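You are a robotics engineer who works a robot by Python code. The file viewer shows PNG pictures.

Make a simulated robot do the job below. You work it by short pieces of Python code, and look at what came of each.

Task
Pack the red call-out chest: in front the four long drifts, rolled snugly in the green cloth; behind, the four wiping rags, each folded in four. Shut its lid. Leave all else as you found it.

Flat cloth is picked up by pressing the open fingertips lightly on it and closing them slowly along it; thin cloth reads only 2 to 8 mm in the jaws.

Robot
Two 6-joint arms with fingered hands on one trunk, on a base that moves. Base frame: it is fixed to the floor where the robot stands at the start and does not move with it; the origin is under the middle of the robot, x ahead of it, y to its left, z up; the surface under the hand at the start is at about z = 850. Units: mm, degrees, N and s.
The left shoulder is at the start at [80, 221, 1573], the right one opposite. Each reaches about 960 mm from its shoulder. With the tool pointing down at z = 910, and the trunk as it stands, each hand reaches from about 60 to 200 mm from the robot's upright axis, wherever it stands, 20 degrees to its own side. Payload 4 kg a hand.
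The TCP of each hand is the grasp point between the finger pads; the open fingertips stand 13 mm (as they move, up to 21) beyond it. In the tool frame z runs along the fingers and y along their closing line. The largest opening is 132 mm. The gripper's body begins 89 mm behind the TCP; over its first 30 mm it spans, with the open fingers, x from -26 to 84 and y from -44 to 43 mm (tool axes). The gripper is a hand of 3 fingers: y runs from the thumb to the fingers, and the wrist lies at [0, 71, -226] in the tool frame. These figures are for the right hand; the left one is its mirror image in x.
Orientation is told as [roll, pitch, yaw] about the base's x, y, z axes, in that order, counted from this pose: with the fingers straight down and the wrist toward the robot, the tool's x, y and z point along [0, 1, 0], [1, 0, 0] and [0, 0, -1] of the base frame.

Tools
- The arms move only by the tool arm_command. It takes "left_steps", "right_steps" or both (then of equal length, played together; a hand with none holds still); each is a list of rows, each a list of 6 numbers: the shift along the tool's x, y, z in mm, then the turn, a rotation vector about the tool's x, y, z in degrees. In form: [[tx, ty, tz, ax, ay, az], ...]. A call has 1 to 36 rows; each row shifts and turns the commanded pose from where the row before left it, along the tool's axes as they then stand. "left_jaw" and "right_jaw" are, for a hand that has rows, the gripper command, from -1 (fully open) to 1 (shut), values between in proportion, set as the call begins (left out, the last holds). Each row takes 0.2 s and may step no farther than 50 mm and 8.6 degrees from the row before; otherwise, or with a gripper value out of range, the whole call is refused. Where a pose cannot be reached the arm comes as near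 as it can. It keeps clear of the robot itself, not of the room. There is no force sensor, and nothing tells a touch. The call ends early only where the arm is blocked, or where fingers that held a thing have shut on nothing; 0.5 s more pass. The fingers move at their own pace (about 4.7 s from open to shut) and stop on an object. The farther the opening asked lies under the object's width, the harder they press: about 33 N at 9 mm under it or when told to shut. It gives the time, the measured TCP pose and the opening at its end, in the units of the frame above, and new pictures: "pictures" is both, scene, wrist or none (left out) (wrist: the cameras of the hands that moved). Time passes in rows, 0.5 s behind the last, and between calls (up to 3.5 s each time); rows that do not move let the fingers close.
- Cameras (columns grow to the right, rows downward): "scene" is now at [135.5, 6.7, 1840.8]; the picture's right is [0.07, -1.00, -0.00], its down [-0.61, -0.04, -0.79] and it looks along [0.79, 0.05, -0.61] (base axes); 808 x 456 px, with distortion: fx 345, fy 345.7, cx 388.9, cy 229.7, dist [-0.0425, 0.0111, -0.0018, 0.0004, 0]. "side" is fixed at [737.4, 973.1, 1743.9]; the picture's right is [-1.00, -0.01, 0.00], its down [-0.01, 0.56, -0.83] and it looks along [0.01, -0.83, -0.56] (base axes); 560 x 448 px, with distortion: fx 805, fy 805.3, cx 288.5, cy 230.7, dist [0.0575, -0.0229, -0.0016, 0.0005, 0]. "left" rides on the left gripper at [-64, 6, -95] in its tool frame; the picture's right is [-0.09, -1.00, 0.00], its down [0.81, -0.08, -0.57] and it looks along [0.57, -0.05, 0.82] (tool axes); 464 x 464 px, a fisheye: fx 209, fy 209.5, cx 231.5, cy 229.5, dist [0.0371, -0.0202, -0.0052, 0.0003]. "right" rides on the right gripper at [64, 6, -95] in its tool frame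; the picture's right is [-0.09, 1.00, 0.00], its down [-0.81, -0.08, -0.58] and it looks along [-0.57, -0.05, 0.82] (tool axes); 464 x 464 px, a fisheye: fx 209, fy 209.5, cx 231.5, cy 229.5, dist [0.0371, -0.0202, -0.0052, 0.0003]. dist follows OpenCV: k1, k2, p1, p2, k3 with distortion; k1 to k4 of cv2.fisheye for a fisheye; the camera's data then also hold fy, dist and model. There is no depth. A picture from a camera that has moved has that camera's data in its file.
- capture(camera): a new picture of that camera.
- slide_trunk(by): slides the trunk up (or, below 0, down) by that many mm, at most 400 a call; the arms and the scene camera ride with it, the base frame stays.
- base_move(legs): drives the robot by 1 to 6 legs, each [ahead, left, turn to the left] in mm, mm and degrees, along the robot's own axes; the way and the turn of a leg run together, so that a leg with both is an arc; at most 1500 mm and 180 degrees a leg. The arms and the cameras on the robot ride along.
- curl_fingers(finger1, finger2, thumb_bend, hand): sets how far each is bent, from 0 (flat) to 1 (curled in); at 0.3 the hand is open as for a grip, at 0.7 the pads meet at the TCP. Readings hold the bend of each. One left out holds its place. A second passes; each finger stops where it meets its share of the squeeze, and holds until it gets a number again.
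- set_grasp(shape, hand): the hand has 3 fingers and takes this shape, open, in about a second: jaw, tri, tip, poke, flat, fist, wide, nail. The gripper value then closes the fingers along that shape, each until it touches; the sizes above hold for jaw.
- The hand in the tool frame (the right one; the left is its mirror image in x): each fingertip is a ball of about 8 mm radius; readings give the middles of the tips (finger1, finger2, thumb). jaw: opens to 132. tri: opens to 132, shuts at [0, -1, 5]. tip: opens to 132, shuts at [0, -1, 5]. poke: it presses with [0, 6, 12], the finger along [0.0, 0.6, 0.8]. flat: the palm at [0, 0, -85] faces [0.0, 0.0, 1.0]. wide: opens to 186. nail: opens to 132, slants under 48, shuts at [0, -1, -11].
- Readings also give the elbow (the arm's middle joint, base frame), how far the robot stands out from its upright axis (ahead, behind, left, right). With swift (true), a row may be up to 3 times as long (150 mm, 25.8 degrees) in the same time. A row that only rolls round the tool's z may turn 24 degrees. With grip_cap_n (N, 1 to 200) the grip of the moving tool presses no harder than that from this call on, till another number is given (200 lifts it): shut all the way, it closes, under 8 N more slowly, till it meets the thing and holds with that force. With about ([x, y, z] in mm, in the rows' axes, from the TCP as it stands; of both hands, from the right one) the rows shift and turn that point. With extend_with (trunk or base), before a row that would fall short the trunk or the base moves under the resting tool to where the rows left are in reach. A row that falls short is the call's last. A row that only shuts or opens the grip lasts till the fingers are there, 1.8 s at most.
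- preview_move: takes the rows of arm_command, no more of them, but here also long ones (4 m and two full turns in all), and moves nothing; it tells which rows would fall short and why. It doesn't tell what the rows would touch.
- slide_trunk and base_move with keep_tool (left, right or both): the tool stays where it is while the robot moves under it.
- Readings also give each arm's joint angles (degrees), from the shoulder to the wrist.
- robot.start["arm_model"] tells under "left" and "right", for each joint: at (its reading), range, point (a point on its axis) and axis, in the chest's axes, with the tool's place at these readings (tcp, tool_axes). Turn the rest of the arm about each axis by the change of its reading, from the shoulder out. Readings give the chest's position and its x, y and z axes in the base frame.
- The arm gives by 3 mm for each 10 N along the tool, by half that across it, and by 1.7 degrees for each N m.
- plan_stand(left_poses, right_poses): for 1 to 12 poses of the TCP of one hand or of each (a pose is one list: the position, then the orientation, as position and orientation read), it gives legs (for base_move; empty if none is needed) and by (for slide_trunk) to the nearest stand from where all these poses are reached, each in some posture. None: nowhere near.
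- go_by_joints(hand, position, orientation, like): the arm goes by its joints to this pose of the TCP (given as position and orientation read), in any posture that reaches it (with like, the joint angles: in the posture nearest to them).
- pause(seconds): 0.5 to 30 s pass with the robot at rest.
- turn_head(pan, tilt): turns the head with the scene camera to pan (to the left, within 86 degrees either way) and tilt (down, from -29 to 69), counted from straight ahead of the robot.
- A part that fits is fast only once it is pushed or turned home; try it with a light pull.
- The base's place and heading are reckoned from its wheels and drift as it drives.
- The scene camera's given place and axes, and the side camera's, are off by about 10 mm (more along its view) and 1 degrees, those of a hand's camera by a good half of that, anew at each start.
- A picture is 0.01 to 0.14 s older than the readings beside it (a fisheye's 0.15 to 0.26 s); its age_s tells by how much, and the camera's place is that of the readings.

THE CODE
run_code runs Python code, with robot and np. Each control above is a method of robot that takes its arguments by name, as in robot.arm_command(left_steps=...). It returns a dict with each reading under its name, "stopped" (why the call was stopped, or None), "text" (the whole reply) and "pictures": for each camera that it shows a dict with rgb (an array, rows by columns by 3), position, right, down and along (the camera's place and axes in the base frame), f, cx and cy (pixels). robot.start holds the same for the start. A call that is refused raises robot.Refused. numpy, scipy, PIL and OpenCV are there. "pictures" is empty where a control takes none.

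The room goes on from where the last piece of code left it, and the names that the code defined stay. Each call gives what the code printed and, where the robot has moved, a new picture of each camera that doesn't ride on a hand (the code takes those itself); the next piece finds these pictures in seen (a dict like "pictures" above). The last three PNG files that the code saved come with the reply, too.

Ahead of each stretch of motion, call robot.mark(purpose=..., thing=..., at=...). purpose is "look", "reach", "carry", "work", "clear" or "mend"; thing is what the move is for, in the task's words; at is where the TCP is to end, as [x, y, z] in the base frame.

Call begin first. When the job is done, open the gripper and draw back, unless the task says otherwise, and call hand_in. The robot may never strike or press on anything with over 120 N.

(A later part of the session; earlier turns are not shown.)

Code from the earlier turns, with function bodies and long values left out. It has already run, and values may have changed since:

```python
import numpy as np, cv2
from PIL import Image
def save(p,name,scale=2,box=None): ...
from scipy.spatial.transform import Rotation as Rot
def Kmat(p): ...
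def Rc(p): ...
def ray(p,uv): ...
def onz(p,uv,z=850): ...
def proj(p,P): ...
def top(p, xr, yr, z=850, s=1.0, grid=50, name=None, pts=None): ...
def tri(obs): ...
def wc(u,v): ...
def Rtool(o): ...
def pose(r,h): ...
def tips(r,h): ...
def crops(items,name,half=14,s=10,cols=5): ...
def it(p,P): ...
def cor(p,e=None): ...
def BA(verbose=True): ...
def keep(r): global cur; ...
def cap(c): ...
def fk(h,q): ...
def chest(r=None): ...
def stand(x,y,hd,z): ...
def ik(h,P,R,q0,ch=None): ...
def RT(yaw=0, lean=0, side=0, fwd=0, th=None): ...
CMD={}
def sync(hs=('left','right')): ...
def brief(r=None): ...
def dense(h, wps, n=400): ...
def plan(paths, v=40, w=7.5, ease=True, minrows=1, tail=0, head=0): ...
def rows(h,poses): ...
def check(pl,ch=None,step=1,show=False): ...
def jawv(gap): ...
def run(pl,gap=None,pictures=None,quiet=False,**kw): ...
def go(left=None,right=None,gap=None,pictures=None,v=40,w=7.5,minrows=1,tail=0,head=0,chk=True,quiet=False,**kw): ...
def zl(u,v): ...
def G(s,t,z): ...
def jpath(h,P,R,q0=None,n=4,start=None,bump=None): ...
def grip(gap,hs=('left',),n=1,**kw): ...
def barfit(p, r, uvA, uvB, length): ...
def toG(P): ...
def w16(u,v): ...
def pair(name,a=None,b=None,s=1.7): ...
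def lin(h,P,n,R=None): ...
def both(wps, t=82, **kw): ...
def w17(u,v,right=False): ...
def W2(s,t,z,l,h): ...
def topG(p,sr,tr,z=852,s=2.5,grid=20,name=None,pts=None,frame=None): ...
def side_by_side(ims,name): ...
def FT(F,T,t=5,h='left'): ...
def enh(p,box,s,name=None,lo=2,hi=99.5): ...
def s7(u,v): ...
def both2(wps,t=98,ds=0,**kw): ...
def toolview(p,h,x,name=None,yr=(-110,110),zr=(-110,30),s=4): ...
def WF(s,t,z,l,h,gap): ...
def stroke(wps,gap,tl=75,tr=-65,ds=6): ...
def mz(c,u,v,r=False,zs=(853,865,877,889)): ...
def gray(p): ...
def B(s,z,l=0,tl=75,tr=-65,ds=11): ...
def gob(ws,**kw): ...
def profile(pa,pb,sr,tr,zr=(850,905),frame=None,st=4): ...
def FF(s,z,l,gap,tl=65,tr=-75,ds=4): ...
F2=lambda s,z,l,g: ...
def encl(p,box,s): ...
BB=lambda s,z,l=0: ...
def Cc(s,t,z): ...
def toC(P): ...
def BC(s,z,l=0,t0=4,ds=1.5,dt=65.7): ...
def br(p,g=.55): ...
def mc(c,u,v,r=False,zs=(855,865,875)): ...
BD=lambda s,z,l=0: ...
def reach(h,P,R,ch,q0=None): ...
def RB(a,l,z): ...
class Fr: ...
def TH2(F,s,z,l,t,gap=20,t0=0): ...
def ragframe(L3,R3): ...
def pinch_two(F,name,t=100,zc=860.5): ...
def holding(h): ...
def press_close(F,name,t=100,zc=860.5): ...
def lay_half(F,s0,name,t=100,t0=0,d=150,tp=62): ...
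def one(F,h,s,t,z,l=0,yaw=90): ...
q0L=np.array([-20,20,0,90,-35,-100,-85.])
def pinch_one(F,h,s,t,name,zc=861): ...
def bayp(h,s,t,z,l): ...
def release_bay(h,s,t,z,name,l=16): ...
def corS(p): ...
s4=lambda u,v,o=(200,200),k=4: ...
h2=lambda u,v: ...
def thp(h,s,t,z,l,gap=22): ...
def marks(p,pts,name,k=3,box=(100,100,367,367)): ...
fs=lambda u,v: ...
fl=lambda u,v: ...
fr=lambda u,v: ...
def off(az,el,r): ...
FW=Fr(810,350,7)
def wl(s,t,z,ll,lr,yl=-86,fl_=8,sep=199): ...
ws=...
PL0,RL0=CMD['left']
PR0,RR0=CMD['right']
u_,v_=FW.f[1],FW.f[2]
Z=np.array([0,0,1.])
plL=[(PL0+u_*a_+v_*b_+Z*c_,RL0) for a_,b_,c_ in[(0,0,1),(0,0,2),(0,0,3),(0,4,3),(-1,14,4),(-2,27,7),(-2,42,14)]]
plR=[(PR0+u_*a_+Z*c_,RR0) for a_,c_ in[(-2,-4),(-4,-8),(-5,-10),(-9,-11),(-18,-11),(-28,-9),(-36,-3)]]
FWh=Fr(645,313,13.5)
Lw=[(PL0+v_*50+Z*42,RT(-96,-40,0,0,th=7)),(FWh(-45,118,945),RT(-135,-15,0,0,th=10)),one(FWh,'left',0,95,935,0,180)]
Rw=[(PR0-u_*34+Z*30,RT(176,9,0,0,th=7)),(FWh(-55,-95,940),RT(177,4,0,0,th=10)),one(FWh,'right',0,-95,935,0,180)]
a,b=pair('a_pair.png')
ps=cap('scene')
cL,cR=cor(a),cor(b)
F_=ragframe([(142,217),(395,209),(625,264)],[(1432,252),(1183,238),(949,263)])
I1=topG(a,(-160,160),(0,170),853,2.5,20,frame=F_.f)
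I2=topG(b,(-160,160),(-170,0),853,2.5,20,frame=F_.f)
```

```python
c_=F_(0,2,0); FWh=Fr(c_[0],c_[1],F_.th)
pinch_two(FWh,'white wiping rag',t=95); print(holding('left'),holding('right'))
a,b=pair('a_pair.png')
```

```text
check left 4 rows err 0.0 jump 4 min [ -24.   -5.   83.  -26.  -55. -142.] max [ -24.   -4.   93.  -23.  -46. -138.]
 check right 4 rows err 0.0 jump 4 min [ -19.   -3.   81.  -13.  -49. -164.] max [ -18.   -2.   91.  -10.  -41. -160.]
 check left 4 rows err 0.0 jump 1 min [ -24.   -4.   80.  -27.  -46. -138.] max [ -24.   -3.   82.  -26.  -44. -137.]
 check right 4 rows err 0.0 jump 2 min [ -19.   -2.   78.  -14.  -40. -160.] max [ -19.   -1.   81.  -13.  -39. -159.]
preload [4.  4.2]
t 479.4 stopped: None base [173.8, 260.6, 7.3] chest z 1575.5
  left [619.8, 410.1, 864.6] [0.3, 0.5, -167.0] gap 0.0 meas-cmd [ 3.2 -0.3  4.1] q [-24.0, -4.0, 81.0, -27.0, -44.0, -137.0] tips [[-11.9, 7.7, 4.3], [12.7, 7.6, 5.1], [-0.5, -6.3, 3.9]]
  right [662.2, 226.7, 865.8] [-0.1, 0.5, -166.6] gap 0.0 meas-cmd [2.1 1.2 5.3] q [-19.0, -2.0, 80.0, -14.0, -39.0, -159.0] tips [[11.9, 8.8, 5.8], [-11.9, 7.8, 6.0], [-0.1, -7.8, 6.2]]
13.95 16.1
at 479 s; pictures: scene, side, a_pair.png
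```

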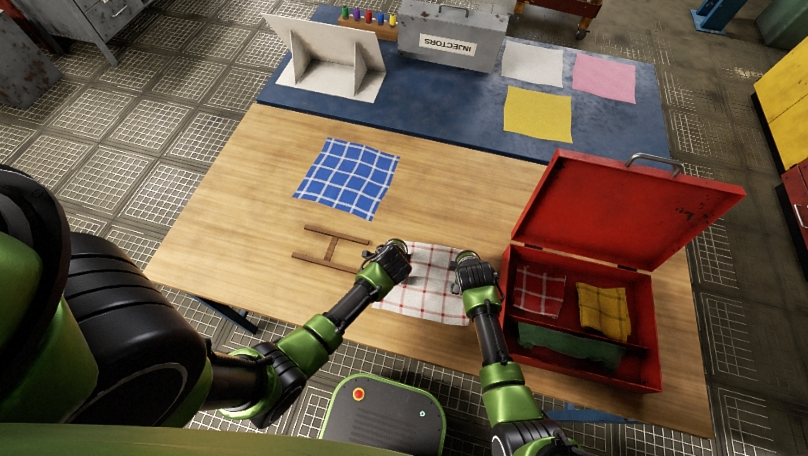

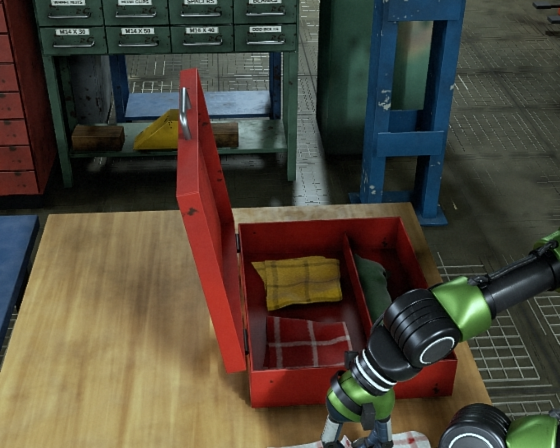

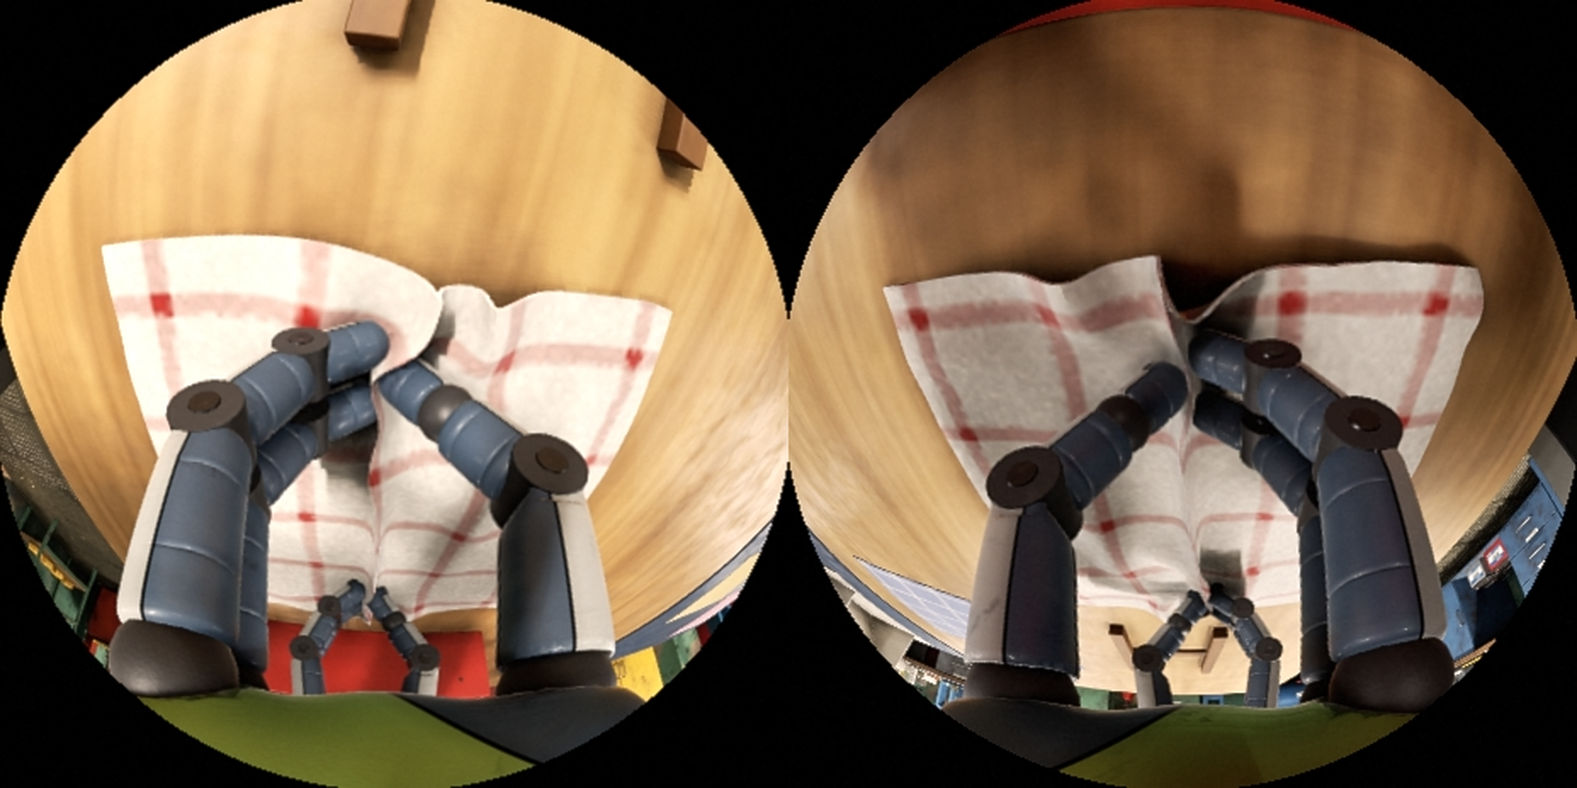

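```python
robot.mark(purpose='work',thing='white wiping rag',at=FWh(120,95,998).round().tolist())
gob([FWh.two(0,900,0,95),FWh.two(8,965,0,95),FWh.two(45,1008,0,95),FWh.two(95,1010,0,95),FWh.two(122,998,0,95)],v=22,tail=1); print(holding('left'),holding('right'))
a,b=pair('a_pair.png')
```

```text
check left 13 rows err 0.0 jump 5 min [ -23.   -5.   82.  -26.  -66. -155.] max [ -16.   11.  102.  -16.  -46. -138.]
 check right 13 rows err 0.0 jump 5 min [ -19.   -3.   80.  -13.  -62. -168.] max [ -16.   15.  100.   -7.  -40. -160.]
t 482.3 stopped: None base [173.8, 260.6, 7.3] chest z 1575.5
  left [736.0, 438.5, 997.2] [0.2, 0.1, -167.0] gap 0.0 meas-cmd [ 0.7  0.1 -0.8] q [-16.0, 10.0, 88.0, -16.0, -61.0, -155.0] tips [[-11.9, 7.7, 4.3], [12.7, 7.6, 5.1], [-0.3, -5.6, 4.2]]
  right [778.9, 252.8, 999.1] [0.0, 0.0, -166.7] gap 0.0 meas-cmd [ 0.1 -0.6  1.1] q [-16.0, 13.0, 84.0, -7.0, -58.0, -168.0] tips [[11.9, 8.8, 5.8], [-11.9, 7.8, 6.0], [-0.4, -8.6, 4.5]]
13.25 16.9
at 483 s; pictures: scene, side, a_pair.png
```

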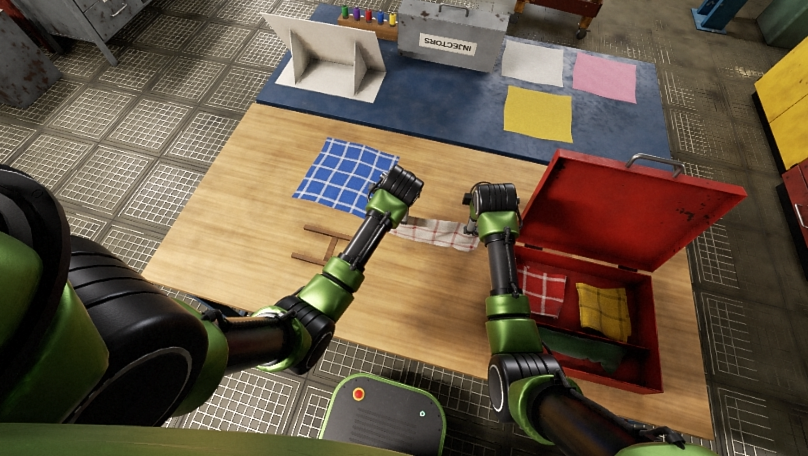

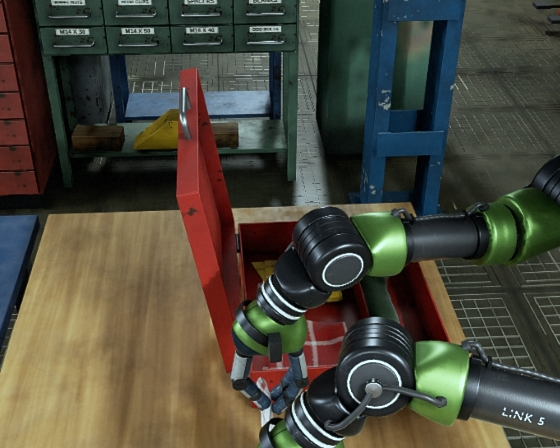

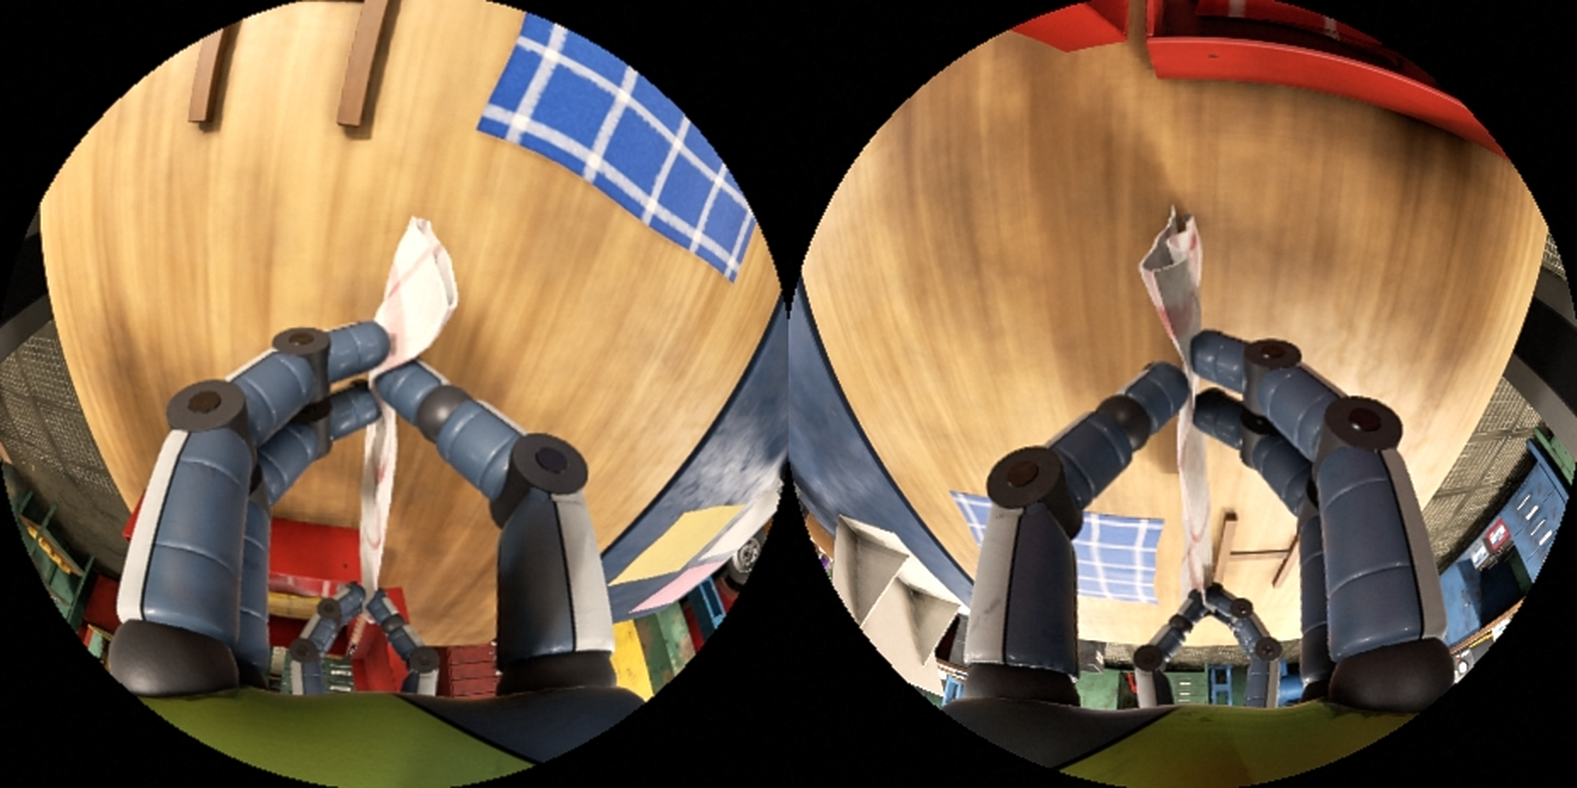

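```python
lay_half(FWh,122,'white wiping rag',t=95,d=148,tp=66); brief()
a,b=pair('a_pair.png')
```

```text
check left 14 rows err 0.0 jump 7 min [ -35.  -14.   85.  -68.  -60. -154.] max [-16.  10.  90. -17. -37. -94.]
 check right 14 rows err 0.0 jump 10 min [ -25.  -15.   84.  -59.  -56. -168.] max [ -16.   13.   88.   -8.  -19. -114.]
 check left 9 rows err 0.0 jump 11 min [ -36.  -16.   82.  -57.  -56. -139.] max [ -28.   -2.   93.  -20.  -42. -104.]
 check right 9 rows err 0.0 jump 13 min [ -25.  -17.   81.  -42.  -52. -157.] max [ -24.   -1.   94.  -11.  -25. -130.]
t 491.2 stopped: None base [173.8, 260.6, 7.3] chest z 1575.6
  left [582.3, 372.5, 869.0] [0.1, -9.6, -167.0] gap 21.8 meas-cmd [1.9 0.4 0.6] q [-28.0, -3.0, 83.0, -20.0, -56.0, -138.0] tips [[-11.9, 18.5, 4.7], [11.9, 19.1, 5.3], [0.3, -20.3, 4.2]]
  right [610.7, 243.4, 869.2] [0.2, -9.9, -166.6] gap 23.5 meas-cmd [ 0.1 -0.2  0.8] q [-24.0, -2.0, 82.0, -12.0, -52.0, -157.0] tips [[12.8, 19.1, 6.4], [-11.3, 19.7, 5.3], [0.0, -21.3, 3.7]]
at 491 s; pictures: scene, side, a_pair.png
```

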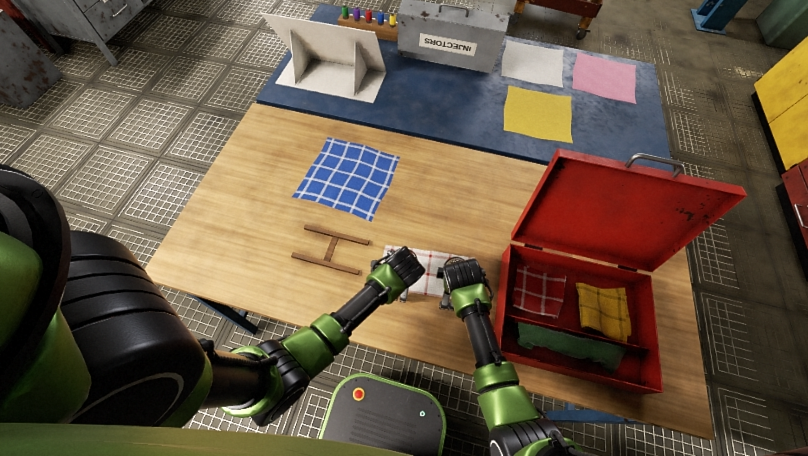

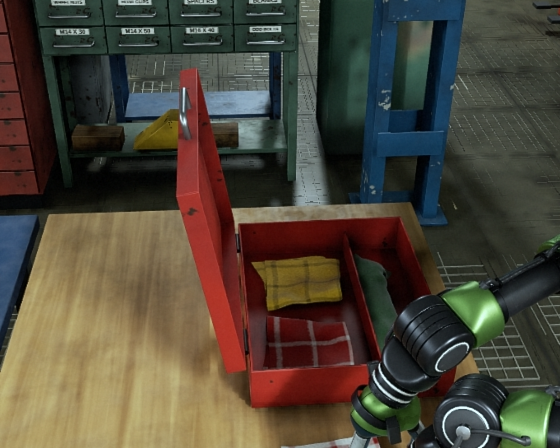

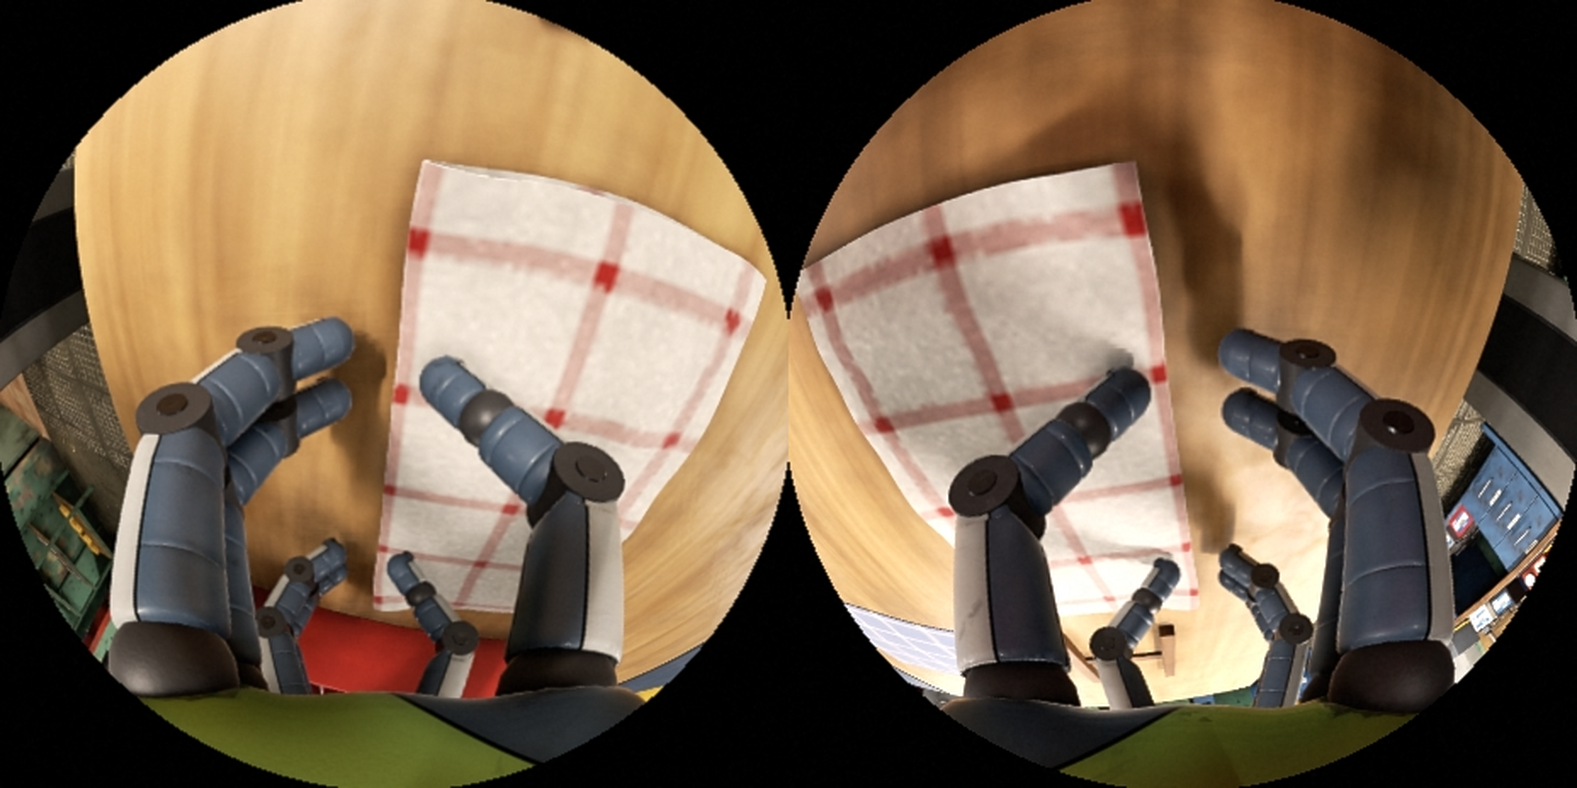

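```python
ps=cap('scene'); cS=cor(ps)
top(cS,(520,1100),(150,900),852,1.6,50,'a_t2.png')
FB=Fr(900,690,1.5)
Wc=FWh(28,0,0); print(Wc)
for (xo,yo,hd_) in [(150,480,7.3),(150,520,7.3),(145,560,7.3),(150,540,3),(150,500,12)]:
  for z in (1380,1350,1320):
    ch=stand(xo,yo,hd_,z); o=[]
    for h,i in(('left',0),('right',1)):
        for s,zz,l in[(0,860,0),(35,1000,0),(-135,874,22)]:
            q,e,_,_=ik(h,*FB.two(s,zz,l,100)[i],[-15,30,0,70,-15,-60,-160],ch); o.append((float(round(e,1)),int(q[6])))
    for zz,yw in[(861,90),(940,95),(1005,110)]:
        q,e,_,_=ik('left',*one(FB,'left',-62,0,zz,0,yw),q0L,ch); o.append((float(round(e,1)),int(q[5])))
    print(xo,yo,hd_,z,o)
```

```text
[665.57300961 324.3716831    0.        ]
150 480 7.3 1380 [(28.4, -171), (33.3, -171), (29.2, -171), (0.0, -139), (0.0, -150), (0.0, -130), (0.0, -91), (0.0, -100), (0.0, -100)]
150 480 7.3 1350 [(30.5, -171), (34.5, -171), (30.8, -171), (0.0, -144), (0.0, -151), (0.0, -133), (0.0, -96), (0.0, -103), (0.0, -103)]
150 480 7.3 1320 [(32.2, -171), (35.5, -171), (32.3, -171), (0.0, -146), (0.0, -153), (0.0, -137), (0.0, -100), (0.0, -107), (0.0, -106)]
150 520 7.3 1380 [(19.8, -171), (24.5, -171), (17.8, -171), (0.0, -147), (0.0, -155), (0.0, -134), (0.0, -91), (0.0, -101), (0.0, -101)]
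150 520 7.3 1350 [(21.5, -171), (25.6, -171), (19.3, -171), (0.0, -150), (0.0, -156), (0.0, -138), (0.0, -96), (0.0, -105), (0.0, -104)]
150 520 7.3 1320 [(23.0, -171), (26.5, -171), (20.8, -171), (0.0, -152), (0.0, -157), (0.0, -141), (0.0, -101), (0.0, -108), (0.0, -107)]
145 560 7.3 1380 [(10.5, -171), (15.1, -171), (6.3, -171), (0.0, -153), (0.0, -159), (0.0, -139), (3.5, -85), (0.0, -101), (0.0, -102)]
145 560 7.3 1350 [(12.1, -171), (16.2, -171), (7.7, -171), (0.0, -154), (0.0, -160), (0.0, -143), (0.0, -94), (0.0, -105), (0.0, -104)]
145 560 7.3 1320 [(13.4, -171), (17.2, -171), (9.2, -171), (0.0, -156), (0.0, -161), (0.0, -146), (0.0, -100), (0.0, -108), (0.0, -107)]
150 540 3 1380 [(17.4, -171), (22.0, -171), (13.5, -171), (0.0, -148), (0.0, -155), (0.0, -136), (0.0, -95), (0.0, -104), (0.0, -104)]
150 540 3 1350 [(18.9, -171), (23.0, -171), (15.0, -171), (0.0, -151), (0.0, -157), (0.0, -140), (0.0, -100), (0.0, -108), (0.0, -107)]
150 540 3 1320 [(20.3, -171), (23.9, -171), (16.5, -171), (0.0, -153), (0.0, -158), (0.0, -143), (0.0, -104), (0.0, -111), (0.0, -109)]
150 500 12 1380 [(17.4, -171), (26.4, -171), (22.0, -171), (0.0, -146), (0.0, -154), (0.0, -132), (4.4, -82), (0.0, -97), (0.0, -98)]
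150 500 12 1350 [(23.5, -171), (27.7, -171), (23.5, -171), (0.0, -149), (0.0, -155), (0.0, -136), (0.0, -90), (0.0, -101), (0.0, -101)]
150 500 12 1320 [(25.4, -171), (28.8, -171), (25.0, -171), (0.0, -151), (0.0, -156), (0.0, -140), (0.0, -96), (0.0, -104), (0.0, -104)]
at 491 s; pictures: a_t2.png
```

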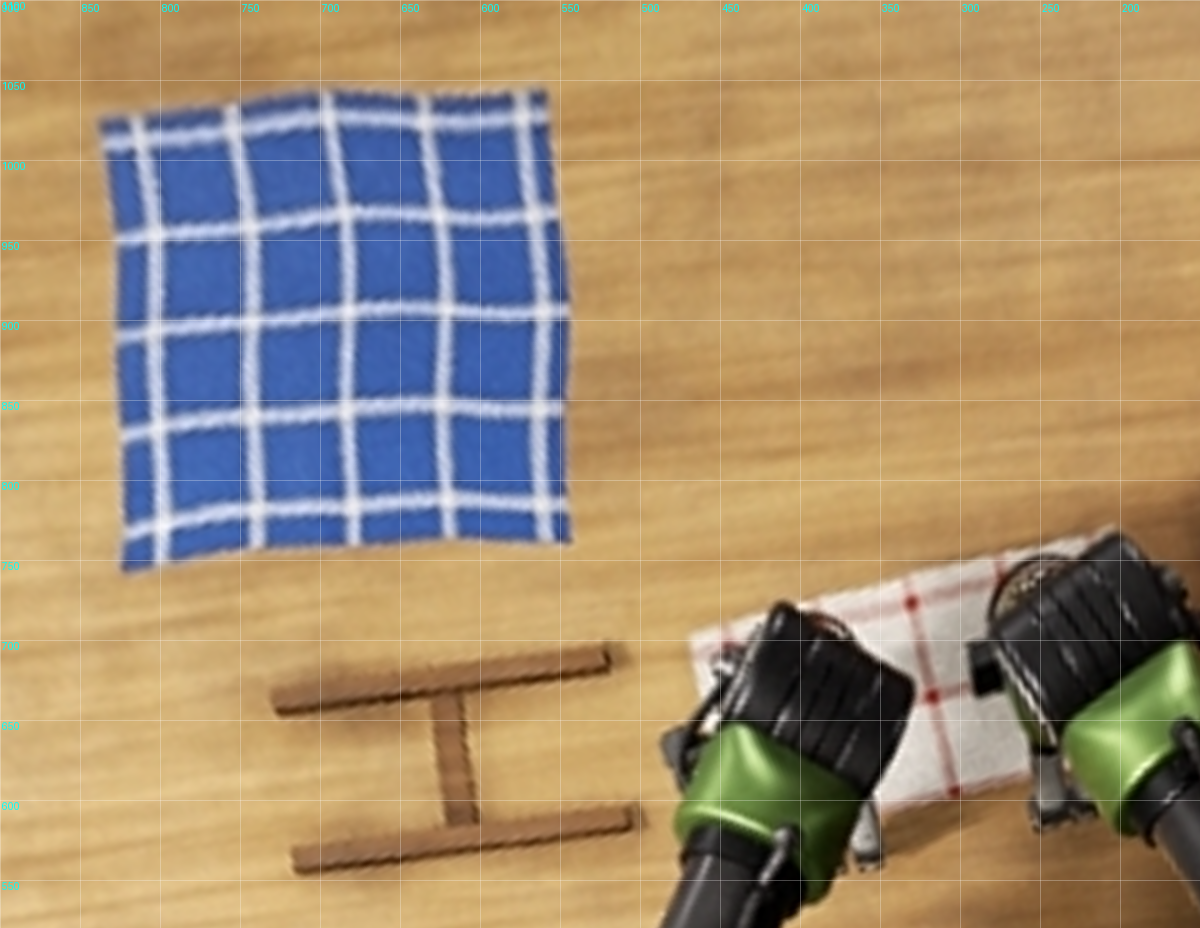

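```python
FB=Fr(893,686.5,3.2)
for (xo,yo,hd_) in [(132,585,7.3),(130,605,7.3),(127,625,7.3)]:
  for z in (1380,1350):
    ch=stand(xo,yo,hd_,z); o=[]
    for h,i in(('left',0),('right',1)):
        for s,zz,l in[(0,860,0),(35,1000,0),(-135,874,22)]:
            q,e,_,_=ik(h,*FB.two(s,zz,l,100)[i],[-15,30,0,70,-15,-60,-160],ch); o.append((float(round(e,1)),int(q[6])))
    for zz,yw in[(861,90),(940,95),(1005,110)]:
        q,e,_,_=ik('left',*one(FB,'left',-62,0,zz,0,yw),q0L,ch); o.append((float(round(e,1)),int(q[5])))
    print(xo,yo,hd_,z,o)
  for z in (1350,1420,1500):
    ch=stand(xo,yo,hd_,z); o=[]
    for zz,yw in[(861,90),(940,90),(1005,90),(1080,95)]:
        q,e,_,_=ik('right',*one(FWh,'right',28,0,zz,0,yw),q0L,ch); o.append((float(round(e,1)),int(q[5])))
    print('   white',z,o)
```

```text
132 585 7.3 1380 [(0.0, -171), (3.8, -171), (0.0, -166), (0.0, -158), (0.0, -163), (0.0, -147), (12.6, -86), (0.0, -99), (0.0, -102)]
132 585 7.3 1350 [(0.6, -171), (4.8, -171), (0.0, -168), (0.0, -160), (0.0, -164), (0.0, -150), (5.6, -89), (0.0, -104), (0.0, -105)]
   white 1350 [(0.0, -101), (0.0, -111), (7.6, -116), (27.5, -116)]
   white 1420 [(0.0, -92), (0.0, -102), (0.0, -110), (2.3, -116)]
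   white 1500 [(0.0, -82), (0.0, -92), (0.0, -100), (0.0, -107)]
130 605 7.3 1380 [(0.0, -168), (0.0, -171), (0.0, -162), (0.0, -161), (0.0, -165), (0.0, -150), (17.1, -85), (0.0, -97), (0.0, -101)]
130 605 7.3 1350 [(0.0, -169), (0.2, -171), (0.0, -164), (0.0, -162), (0.0, -166), (0.0, -153), (10.1, -89), (0.0, -103), (0.0, -104)]
   white 1350 [(0.0, -99), (0.0, -109), (2.8, -116), (23.5, -116)]
   white 1420 [(0.0, -90), (0.0, -100), (0.0, -109), (0.0, -115)]
   white 1500 [(0.0, -80), (0.0, -90), (0.0, -99), (0.0, -105)]
127 625 7.3 1380 [(0.0, -166), (0.0, -169), (0.0, -159), (0.0, -163), (0.0, -167), (0.0, -153), (22.4, -85), (2.6, -92), (0.0, -101)]
127 625 7.3 1350 [(0.0, -167), (0.0, -170), (0.0, -161), (0.0, -165), (0.0, -168), (0.0, -156), (15.5, -89), (0.0, -100), (0.0, -104)]
   white 1350 [(0.0, -98), (0.0, -108), (0.0, -115), (19.3, -116)]
   white 1420 [(0.0, -89), (0.0, -99), (0.0, -107), (0.0, -114)]
   white 1500 [(0.0, -78), (0.0, -89), (0.0, -97), (0.0, -104)]
at 491 s; pictures: none, as the robot has not moved
```

```python
robot.mark(purpose='reach',thing='blue wiping rag',at=FB(0,100,935).round().tolist())
gob([FWh.two(-45,905,-6,72),((RB(520,125,965),RT(-180,0,th=8)),(RB(520,-70,965),RT(180,0,th=8))),((RB(610,112,985),RT(-180,0,th=6)),(RB(615,-85,985),RT(180,0,th=6)))],gap=37,v=38,quiet=True)
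x,y,hd=cur['robot x, y, heading']; d=Rot.from_euler('z',-hd,degrees=True).apply(np.array([130,600,0])-[x,y,0]); print(d)
keep(robot.base_move(legs=[[float(d[0]),float(d[1]),0.0]])); sync(); brief()
ps=cap('scene'); cS=cor(ps); top(cS,(520,1100),(150,900),852,1.6,50,'a_t2.png')
```

```text
check left 9 rows err 0.0 jump 7 min [ -28.   -6.   79.  -21.  -59. -166.] max [ -13.   15.   96.   -9.  -55. -138.]
 check right 9 rows err 0.0 jump 6 min [ -24.   -6.   76.  -15.  -57. -159.] max [ -16.   17.   95.  -11.  -53. -155.]
[-3.19248426e-01  3.42214404e+02  0.00000000e+00]
t 496.6 stopped: None base [127.3, 604.0, 7.4] chest z 1575.5
  left [721.2, 796.6, 984.1] [0.1, 0.0, -173.6] gap 36.5 meas-cmd [0. 0. 0.] q [-13.0, 14.0, 80.0, -10.0, -55.0, -165.0] tips [[-11.8, 26.9, 5.4], [12.0, 26.2, 5.6], [-0.2, -27.5, 4.3]]
  right [751.4, 601.4, 985.9] [0.2, 0.0, -173.9] gap 37.7 meas-cmd [0. 0. 0.] q [-16.0, 16.0, 78.0, -14.0, -56.0, -158.0] tips [[11.7, 25.9, 4.9], [-11.6, 26.0, 5.3], [-0.4, -26.4, 3.8]]
at 497 s; pictures: scene, side, a_t2.png
```

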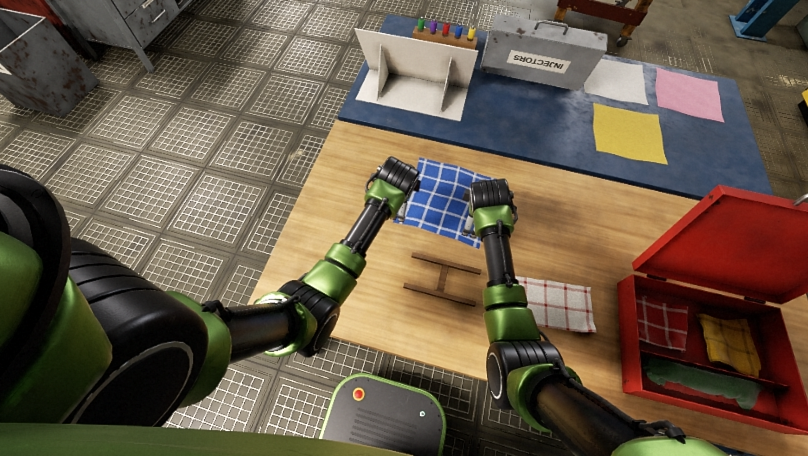

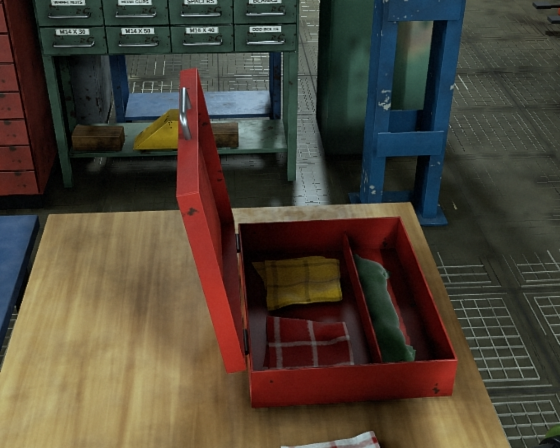

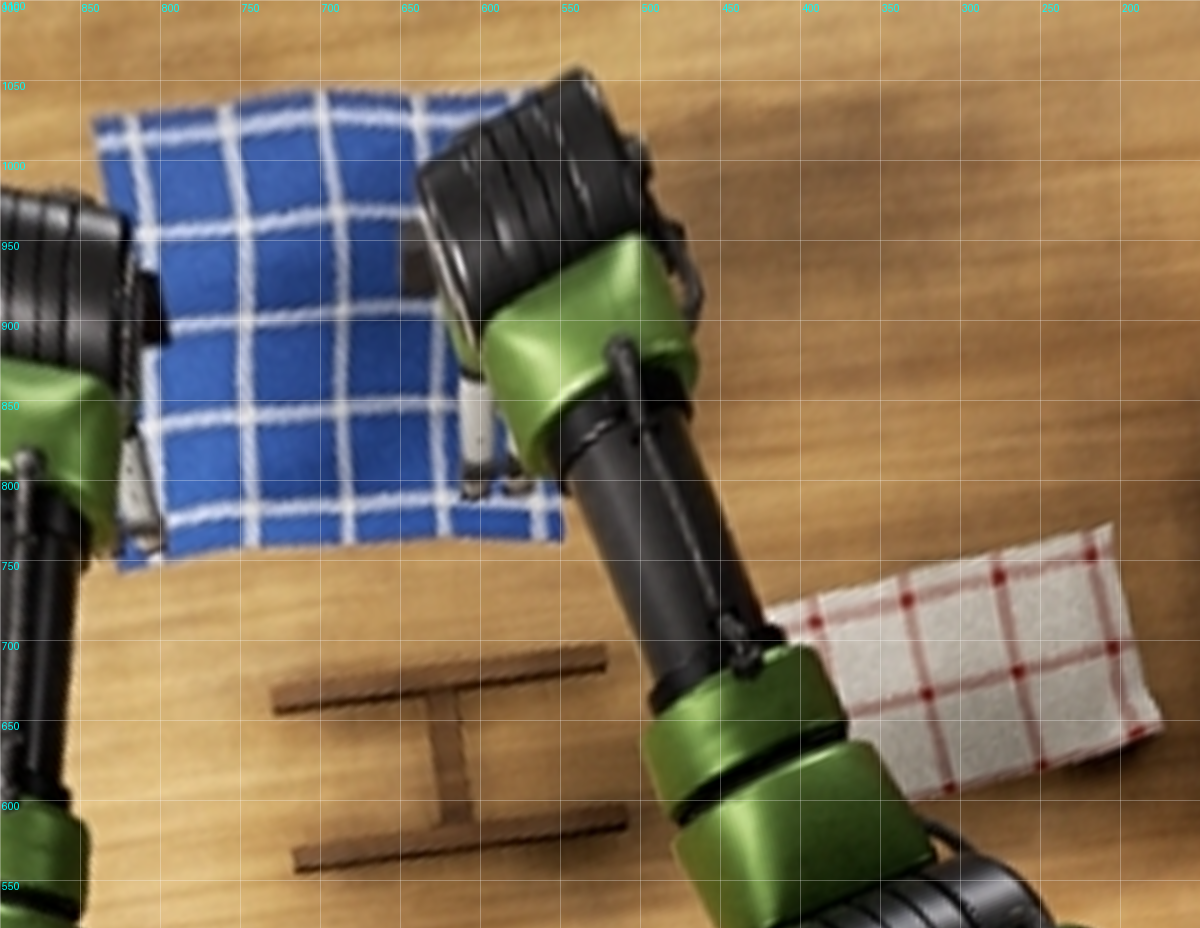

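```python
keep(robot.slide_trunk(by=-225,keep_tool='both')); sync(); brief()
FB=Fr(893,690,3.2)
gob([FB.two(0,935,0,100)],v=35,tail=1)
a,b=pair('a_pair.png')
```

```text
t 500.2 stopped: None base [127.3, 603.9, 7.4] chest z 1353.4
  left [721.6, 795.8, 985.4] [0.0, 0.1, -173.6] gap 36.5 meas-cmd [0. 0. 0.] q [-13.0, 24.0, 106.0, -8.0, -90.0, -171.0] tips [[-11.8, 26.9, 5.4], [12.0, 26.2, 5.6], [-0.2, -27.5, 4.3]]
  right [752.0, 599.9, 987.2] [0.1, 0.0, -173.9] gap 37.7 meas-cmd [0. 0. 0.] q [-16.0, 25.0, 103.0, -12.0, -90.0, -166.0] tips [[11.7, 25.9, 4.9], [-11.6, 26.0, 5.3], [-0.4, -26.4, 3.8]]
 check left 7 rows err 0.0 jump 12 min [ -13.   26.   54.   -7.  -87. -172.] max [ -12.   47.  101.   -5.  -62. -171.]
 check right 7 rows err 0.0 jump 9 min [ -15.   27.   62.  -11.  -87. -166.] max [ -10.   43.   99.  -10.  -66. -165.]
t 503.0 stopped: None base [127.3, 603.9, 7.4] chest z 1353.4
  left [886.4, 789.6, 934.5] [-0.1, -0.2, -176.7] gap 36.5 meas-cmd [-1.  -0.2 -0.5] q [-12.0, 46.0, 58.0, -6.0, -64.0, -172.0] tips [[-11.8, 26.9, 5.4], [12.0, 26.2, 5.6], [-0.2, -27.5, 4.3]]
  right [898.3, 590.6, 934.1] [-0.1, 0.1, -176.7] gap 37.7 meas-cmd [-0.3  0.4 -0.9] q [-10.0, 42.0, 64.0, -10.0, -68.0, -165.0] tips [[11.7, 25.9, 4.9], [-11.6, 26.0, 5.3], [0.1, -28.3, 4.1]]
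at 503 s; pictures: scene, side, a_pair.png
```

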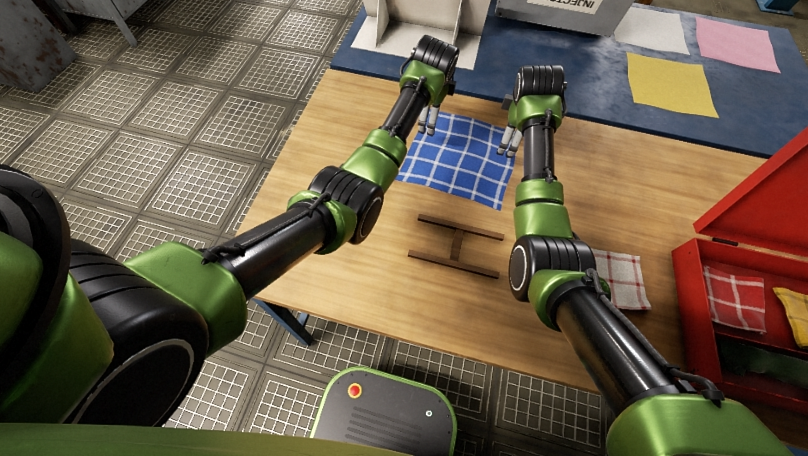

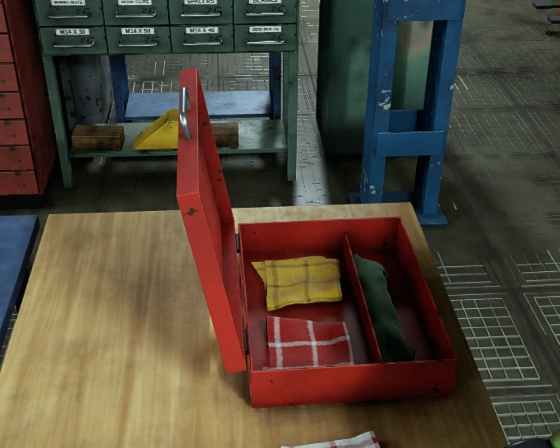

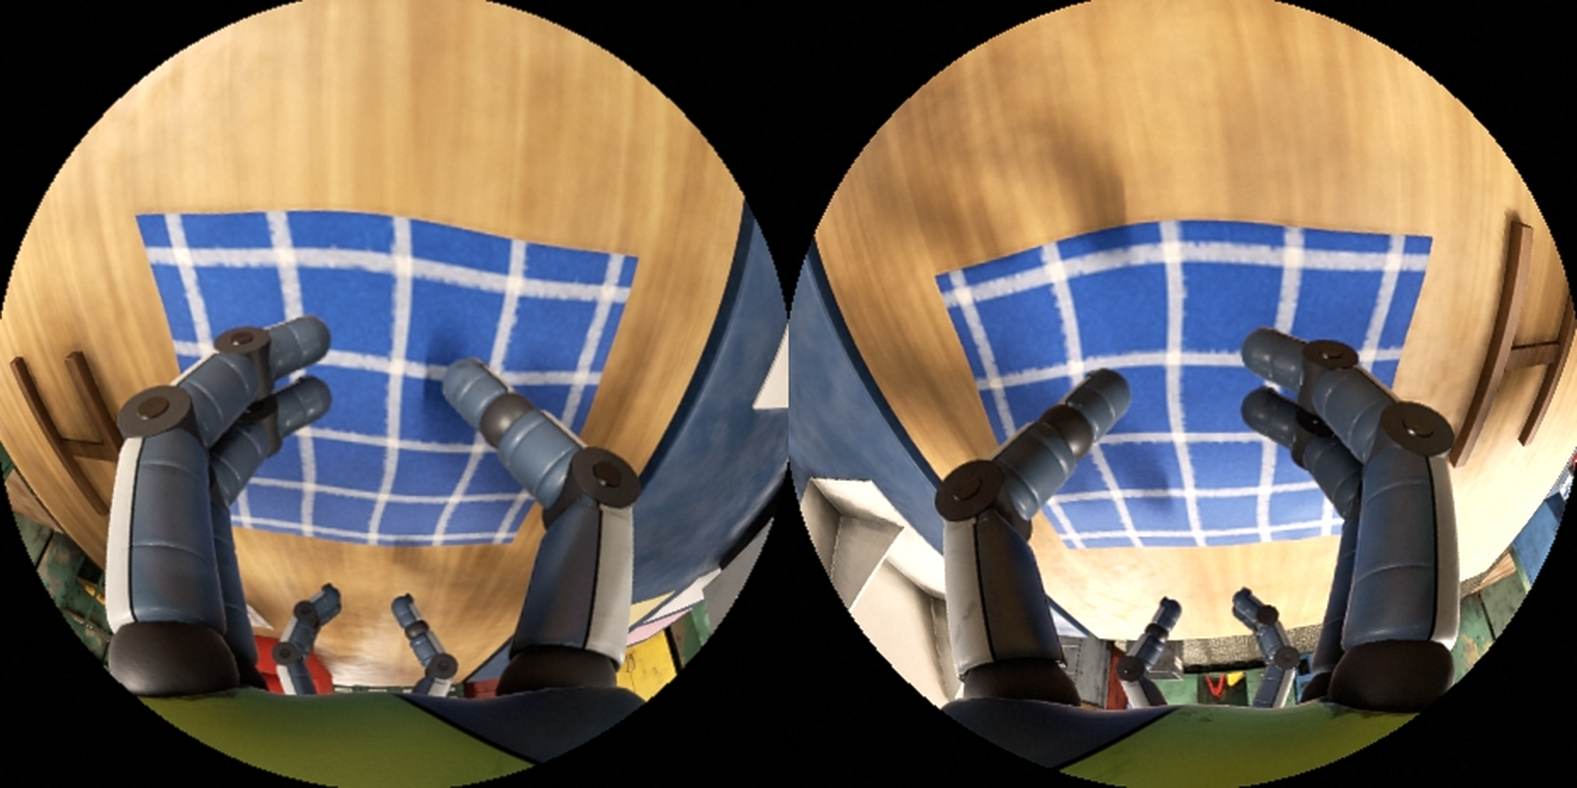

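```python
cL,cR=cor(a),cor(b)
F_=ragframe([(135,215),(402,217),(638,258)],[(1432,237),(1169,221),(934,276)])
for n,c_,u,rt in [('L mid cross',cL,(403,262),False),('R mid cross',cR,(1171,258),True)]:
    print(n,F_.to(onz(c_,w17(*u,rt),853)[0]).round(1))
I1=topG(a,(-160,160),(0,170),853,2.5,20,frame=F_.f); I2=topG(b,(-160,160),(-170,0),853,2.5,20,frame=F_.f)
Image.fromarray(np.hstack([np.array(I1),np.array(I2)])).save('a_t2.png')
print('rack',[F_.to(onz(c_,w17(*u,rt),870)[0]).round() for c_,u,rt in[(cL,(78,352),False),(cR,(1513,223),True)]])
```

```text
centre [889.2 695.1 852. ] th 4.7 L [[-142.1, 143.1], [7.1, 135.4], [142.1, 135.5]] R [[-142.4, -134.7], [2.5, -145.5], [142.4, -143.9]]
L mid cross [  9.3 113.  853. ]
R mid cross [   3.9 -127.1  853. ]
rack [array([-206.,   63.,  870.]), array([-193., -153.,  870.])]
at 503 s; pictures: a_t2.png
```

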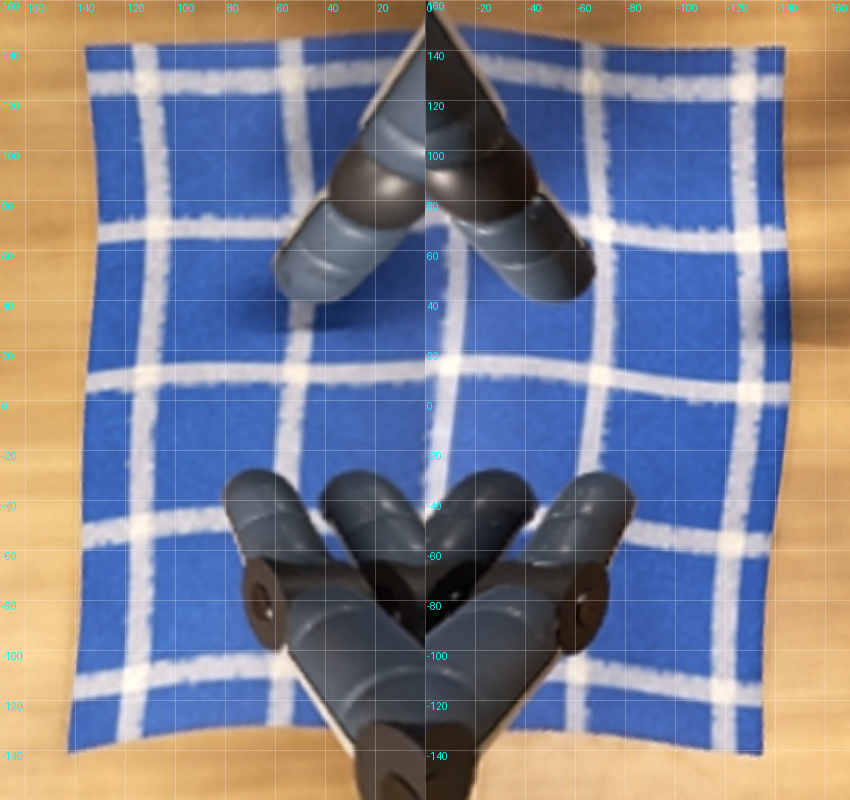

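```python
c_=F_(3,-4,0); FB=Fr(c_[0],c_[1],3.7)
pinch_two(FB,'blue wiping rag',t=100); print(holding('left'),holding('right'))
a,b=pair('a_pair.png')
```

```text
check left 4 rows err 0.0 jump 4 min [ -12.   46.   46.   -6.  -61. -171.] max [ -12.   47.   54.   -6.  -53. -170.]
 check right 4 rows err 0.0 jump 3 min [ -10.   42.   53.  -11.  -65. -165.] max [ -10.   43.   61.  -10.  -57. -163.]
 check left 4 rows err 0.0 jump 3 min [ -12.   47.   43.   -7.  -52. -170.] max [ -12.   47.   45.   -6.  -50. -170.]
 check right 4 rows err 0.0 jump 3 min [ -10.   42.   51.  -11.  -57. -163.] max [ -10.   43.   53.  -11.  -55. -163.]
preload [4.4 3.7]
t 509.9 stopped: None base [127.3, 603.9, 7.4] chest z 1353.5
  left [886.1, 791.2, 864.8] [-0.1, 0.1, -176.2] gap 0.0 meas-cmd [0.1 0.1 4.3] q [-12.0, 46.0, 46.0, -7.0, -52.0, -170.0] tips [[-12.2, 5.3, 5.0], [12.1, 4.7, 4.7], [-0.3, -7.2, 3.9]]
  right [899.1, 592.8, 865.6] [-0.1, 0.3, -176.1] gap 0.0 meas-cmd [0.1 1.2 5.1] q [-10.0, 42.0, 54.0, -11.0, -56.0, -163.0] tips [[11.7, 10.3, 6.0], [-11.9, 7.6, 6.1], [0.8, -8.0, 4.5]]
12.2 16.95
at 510 s; pictures: scene, side, a_pair.png
```

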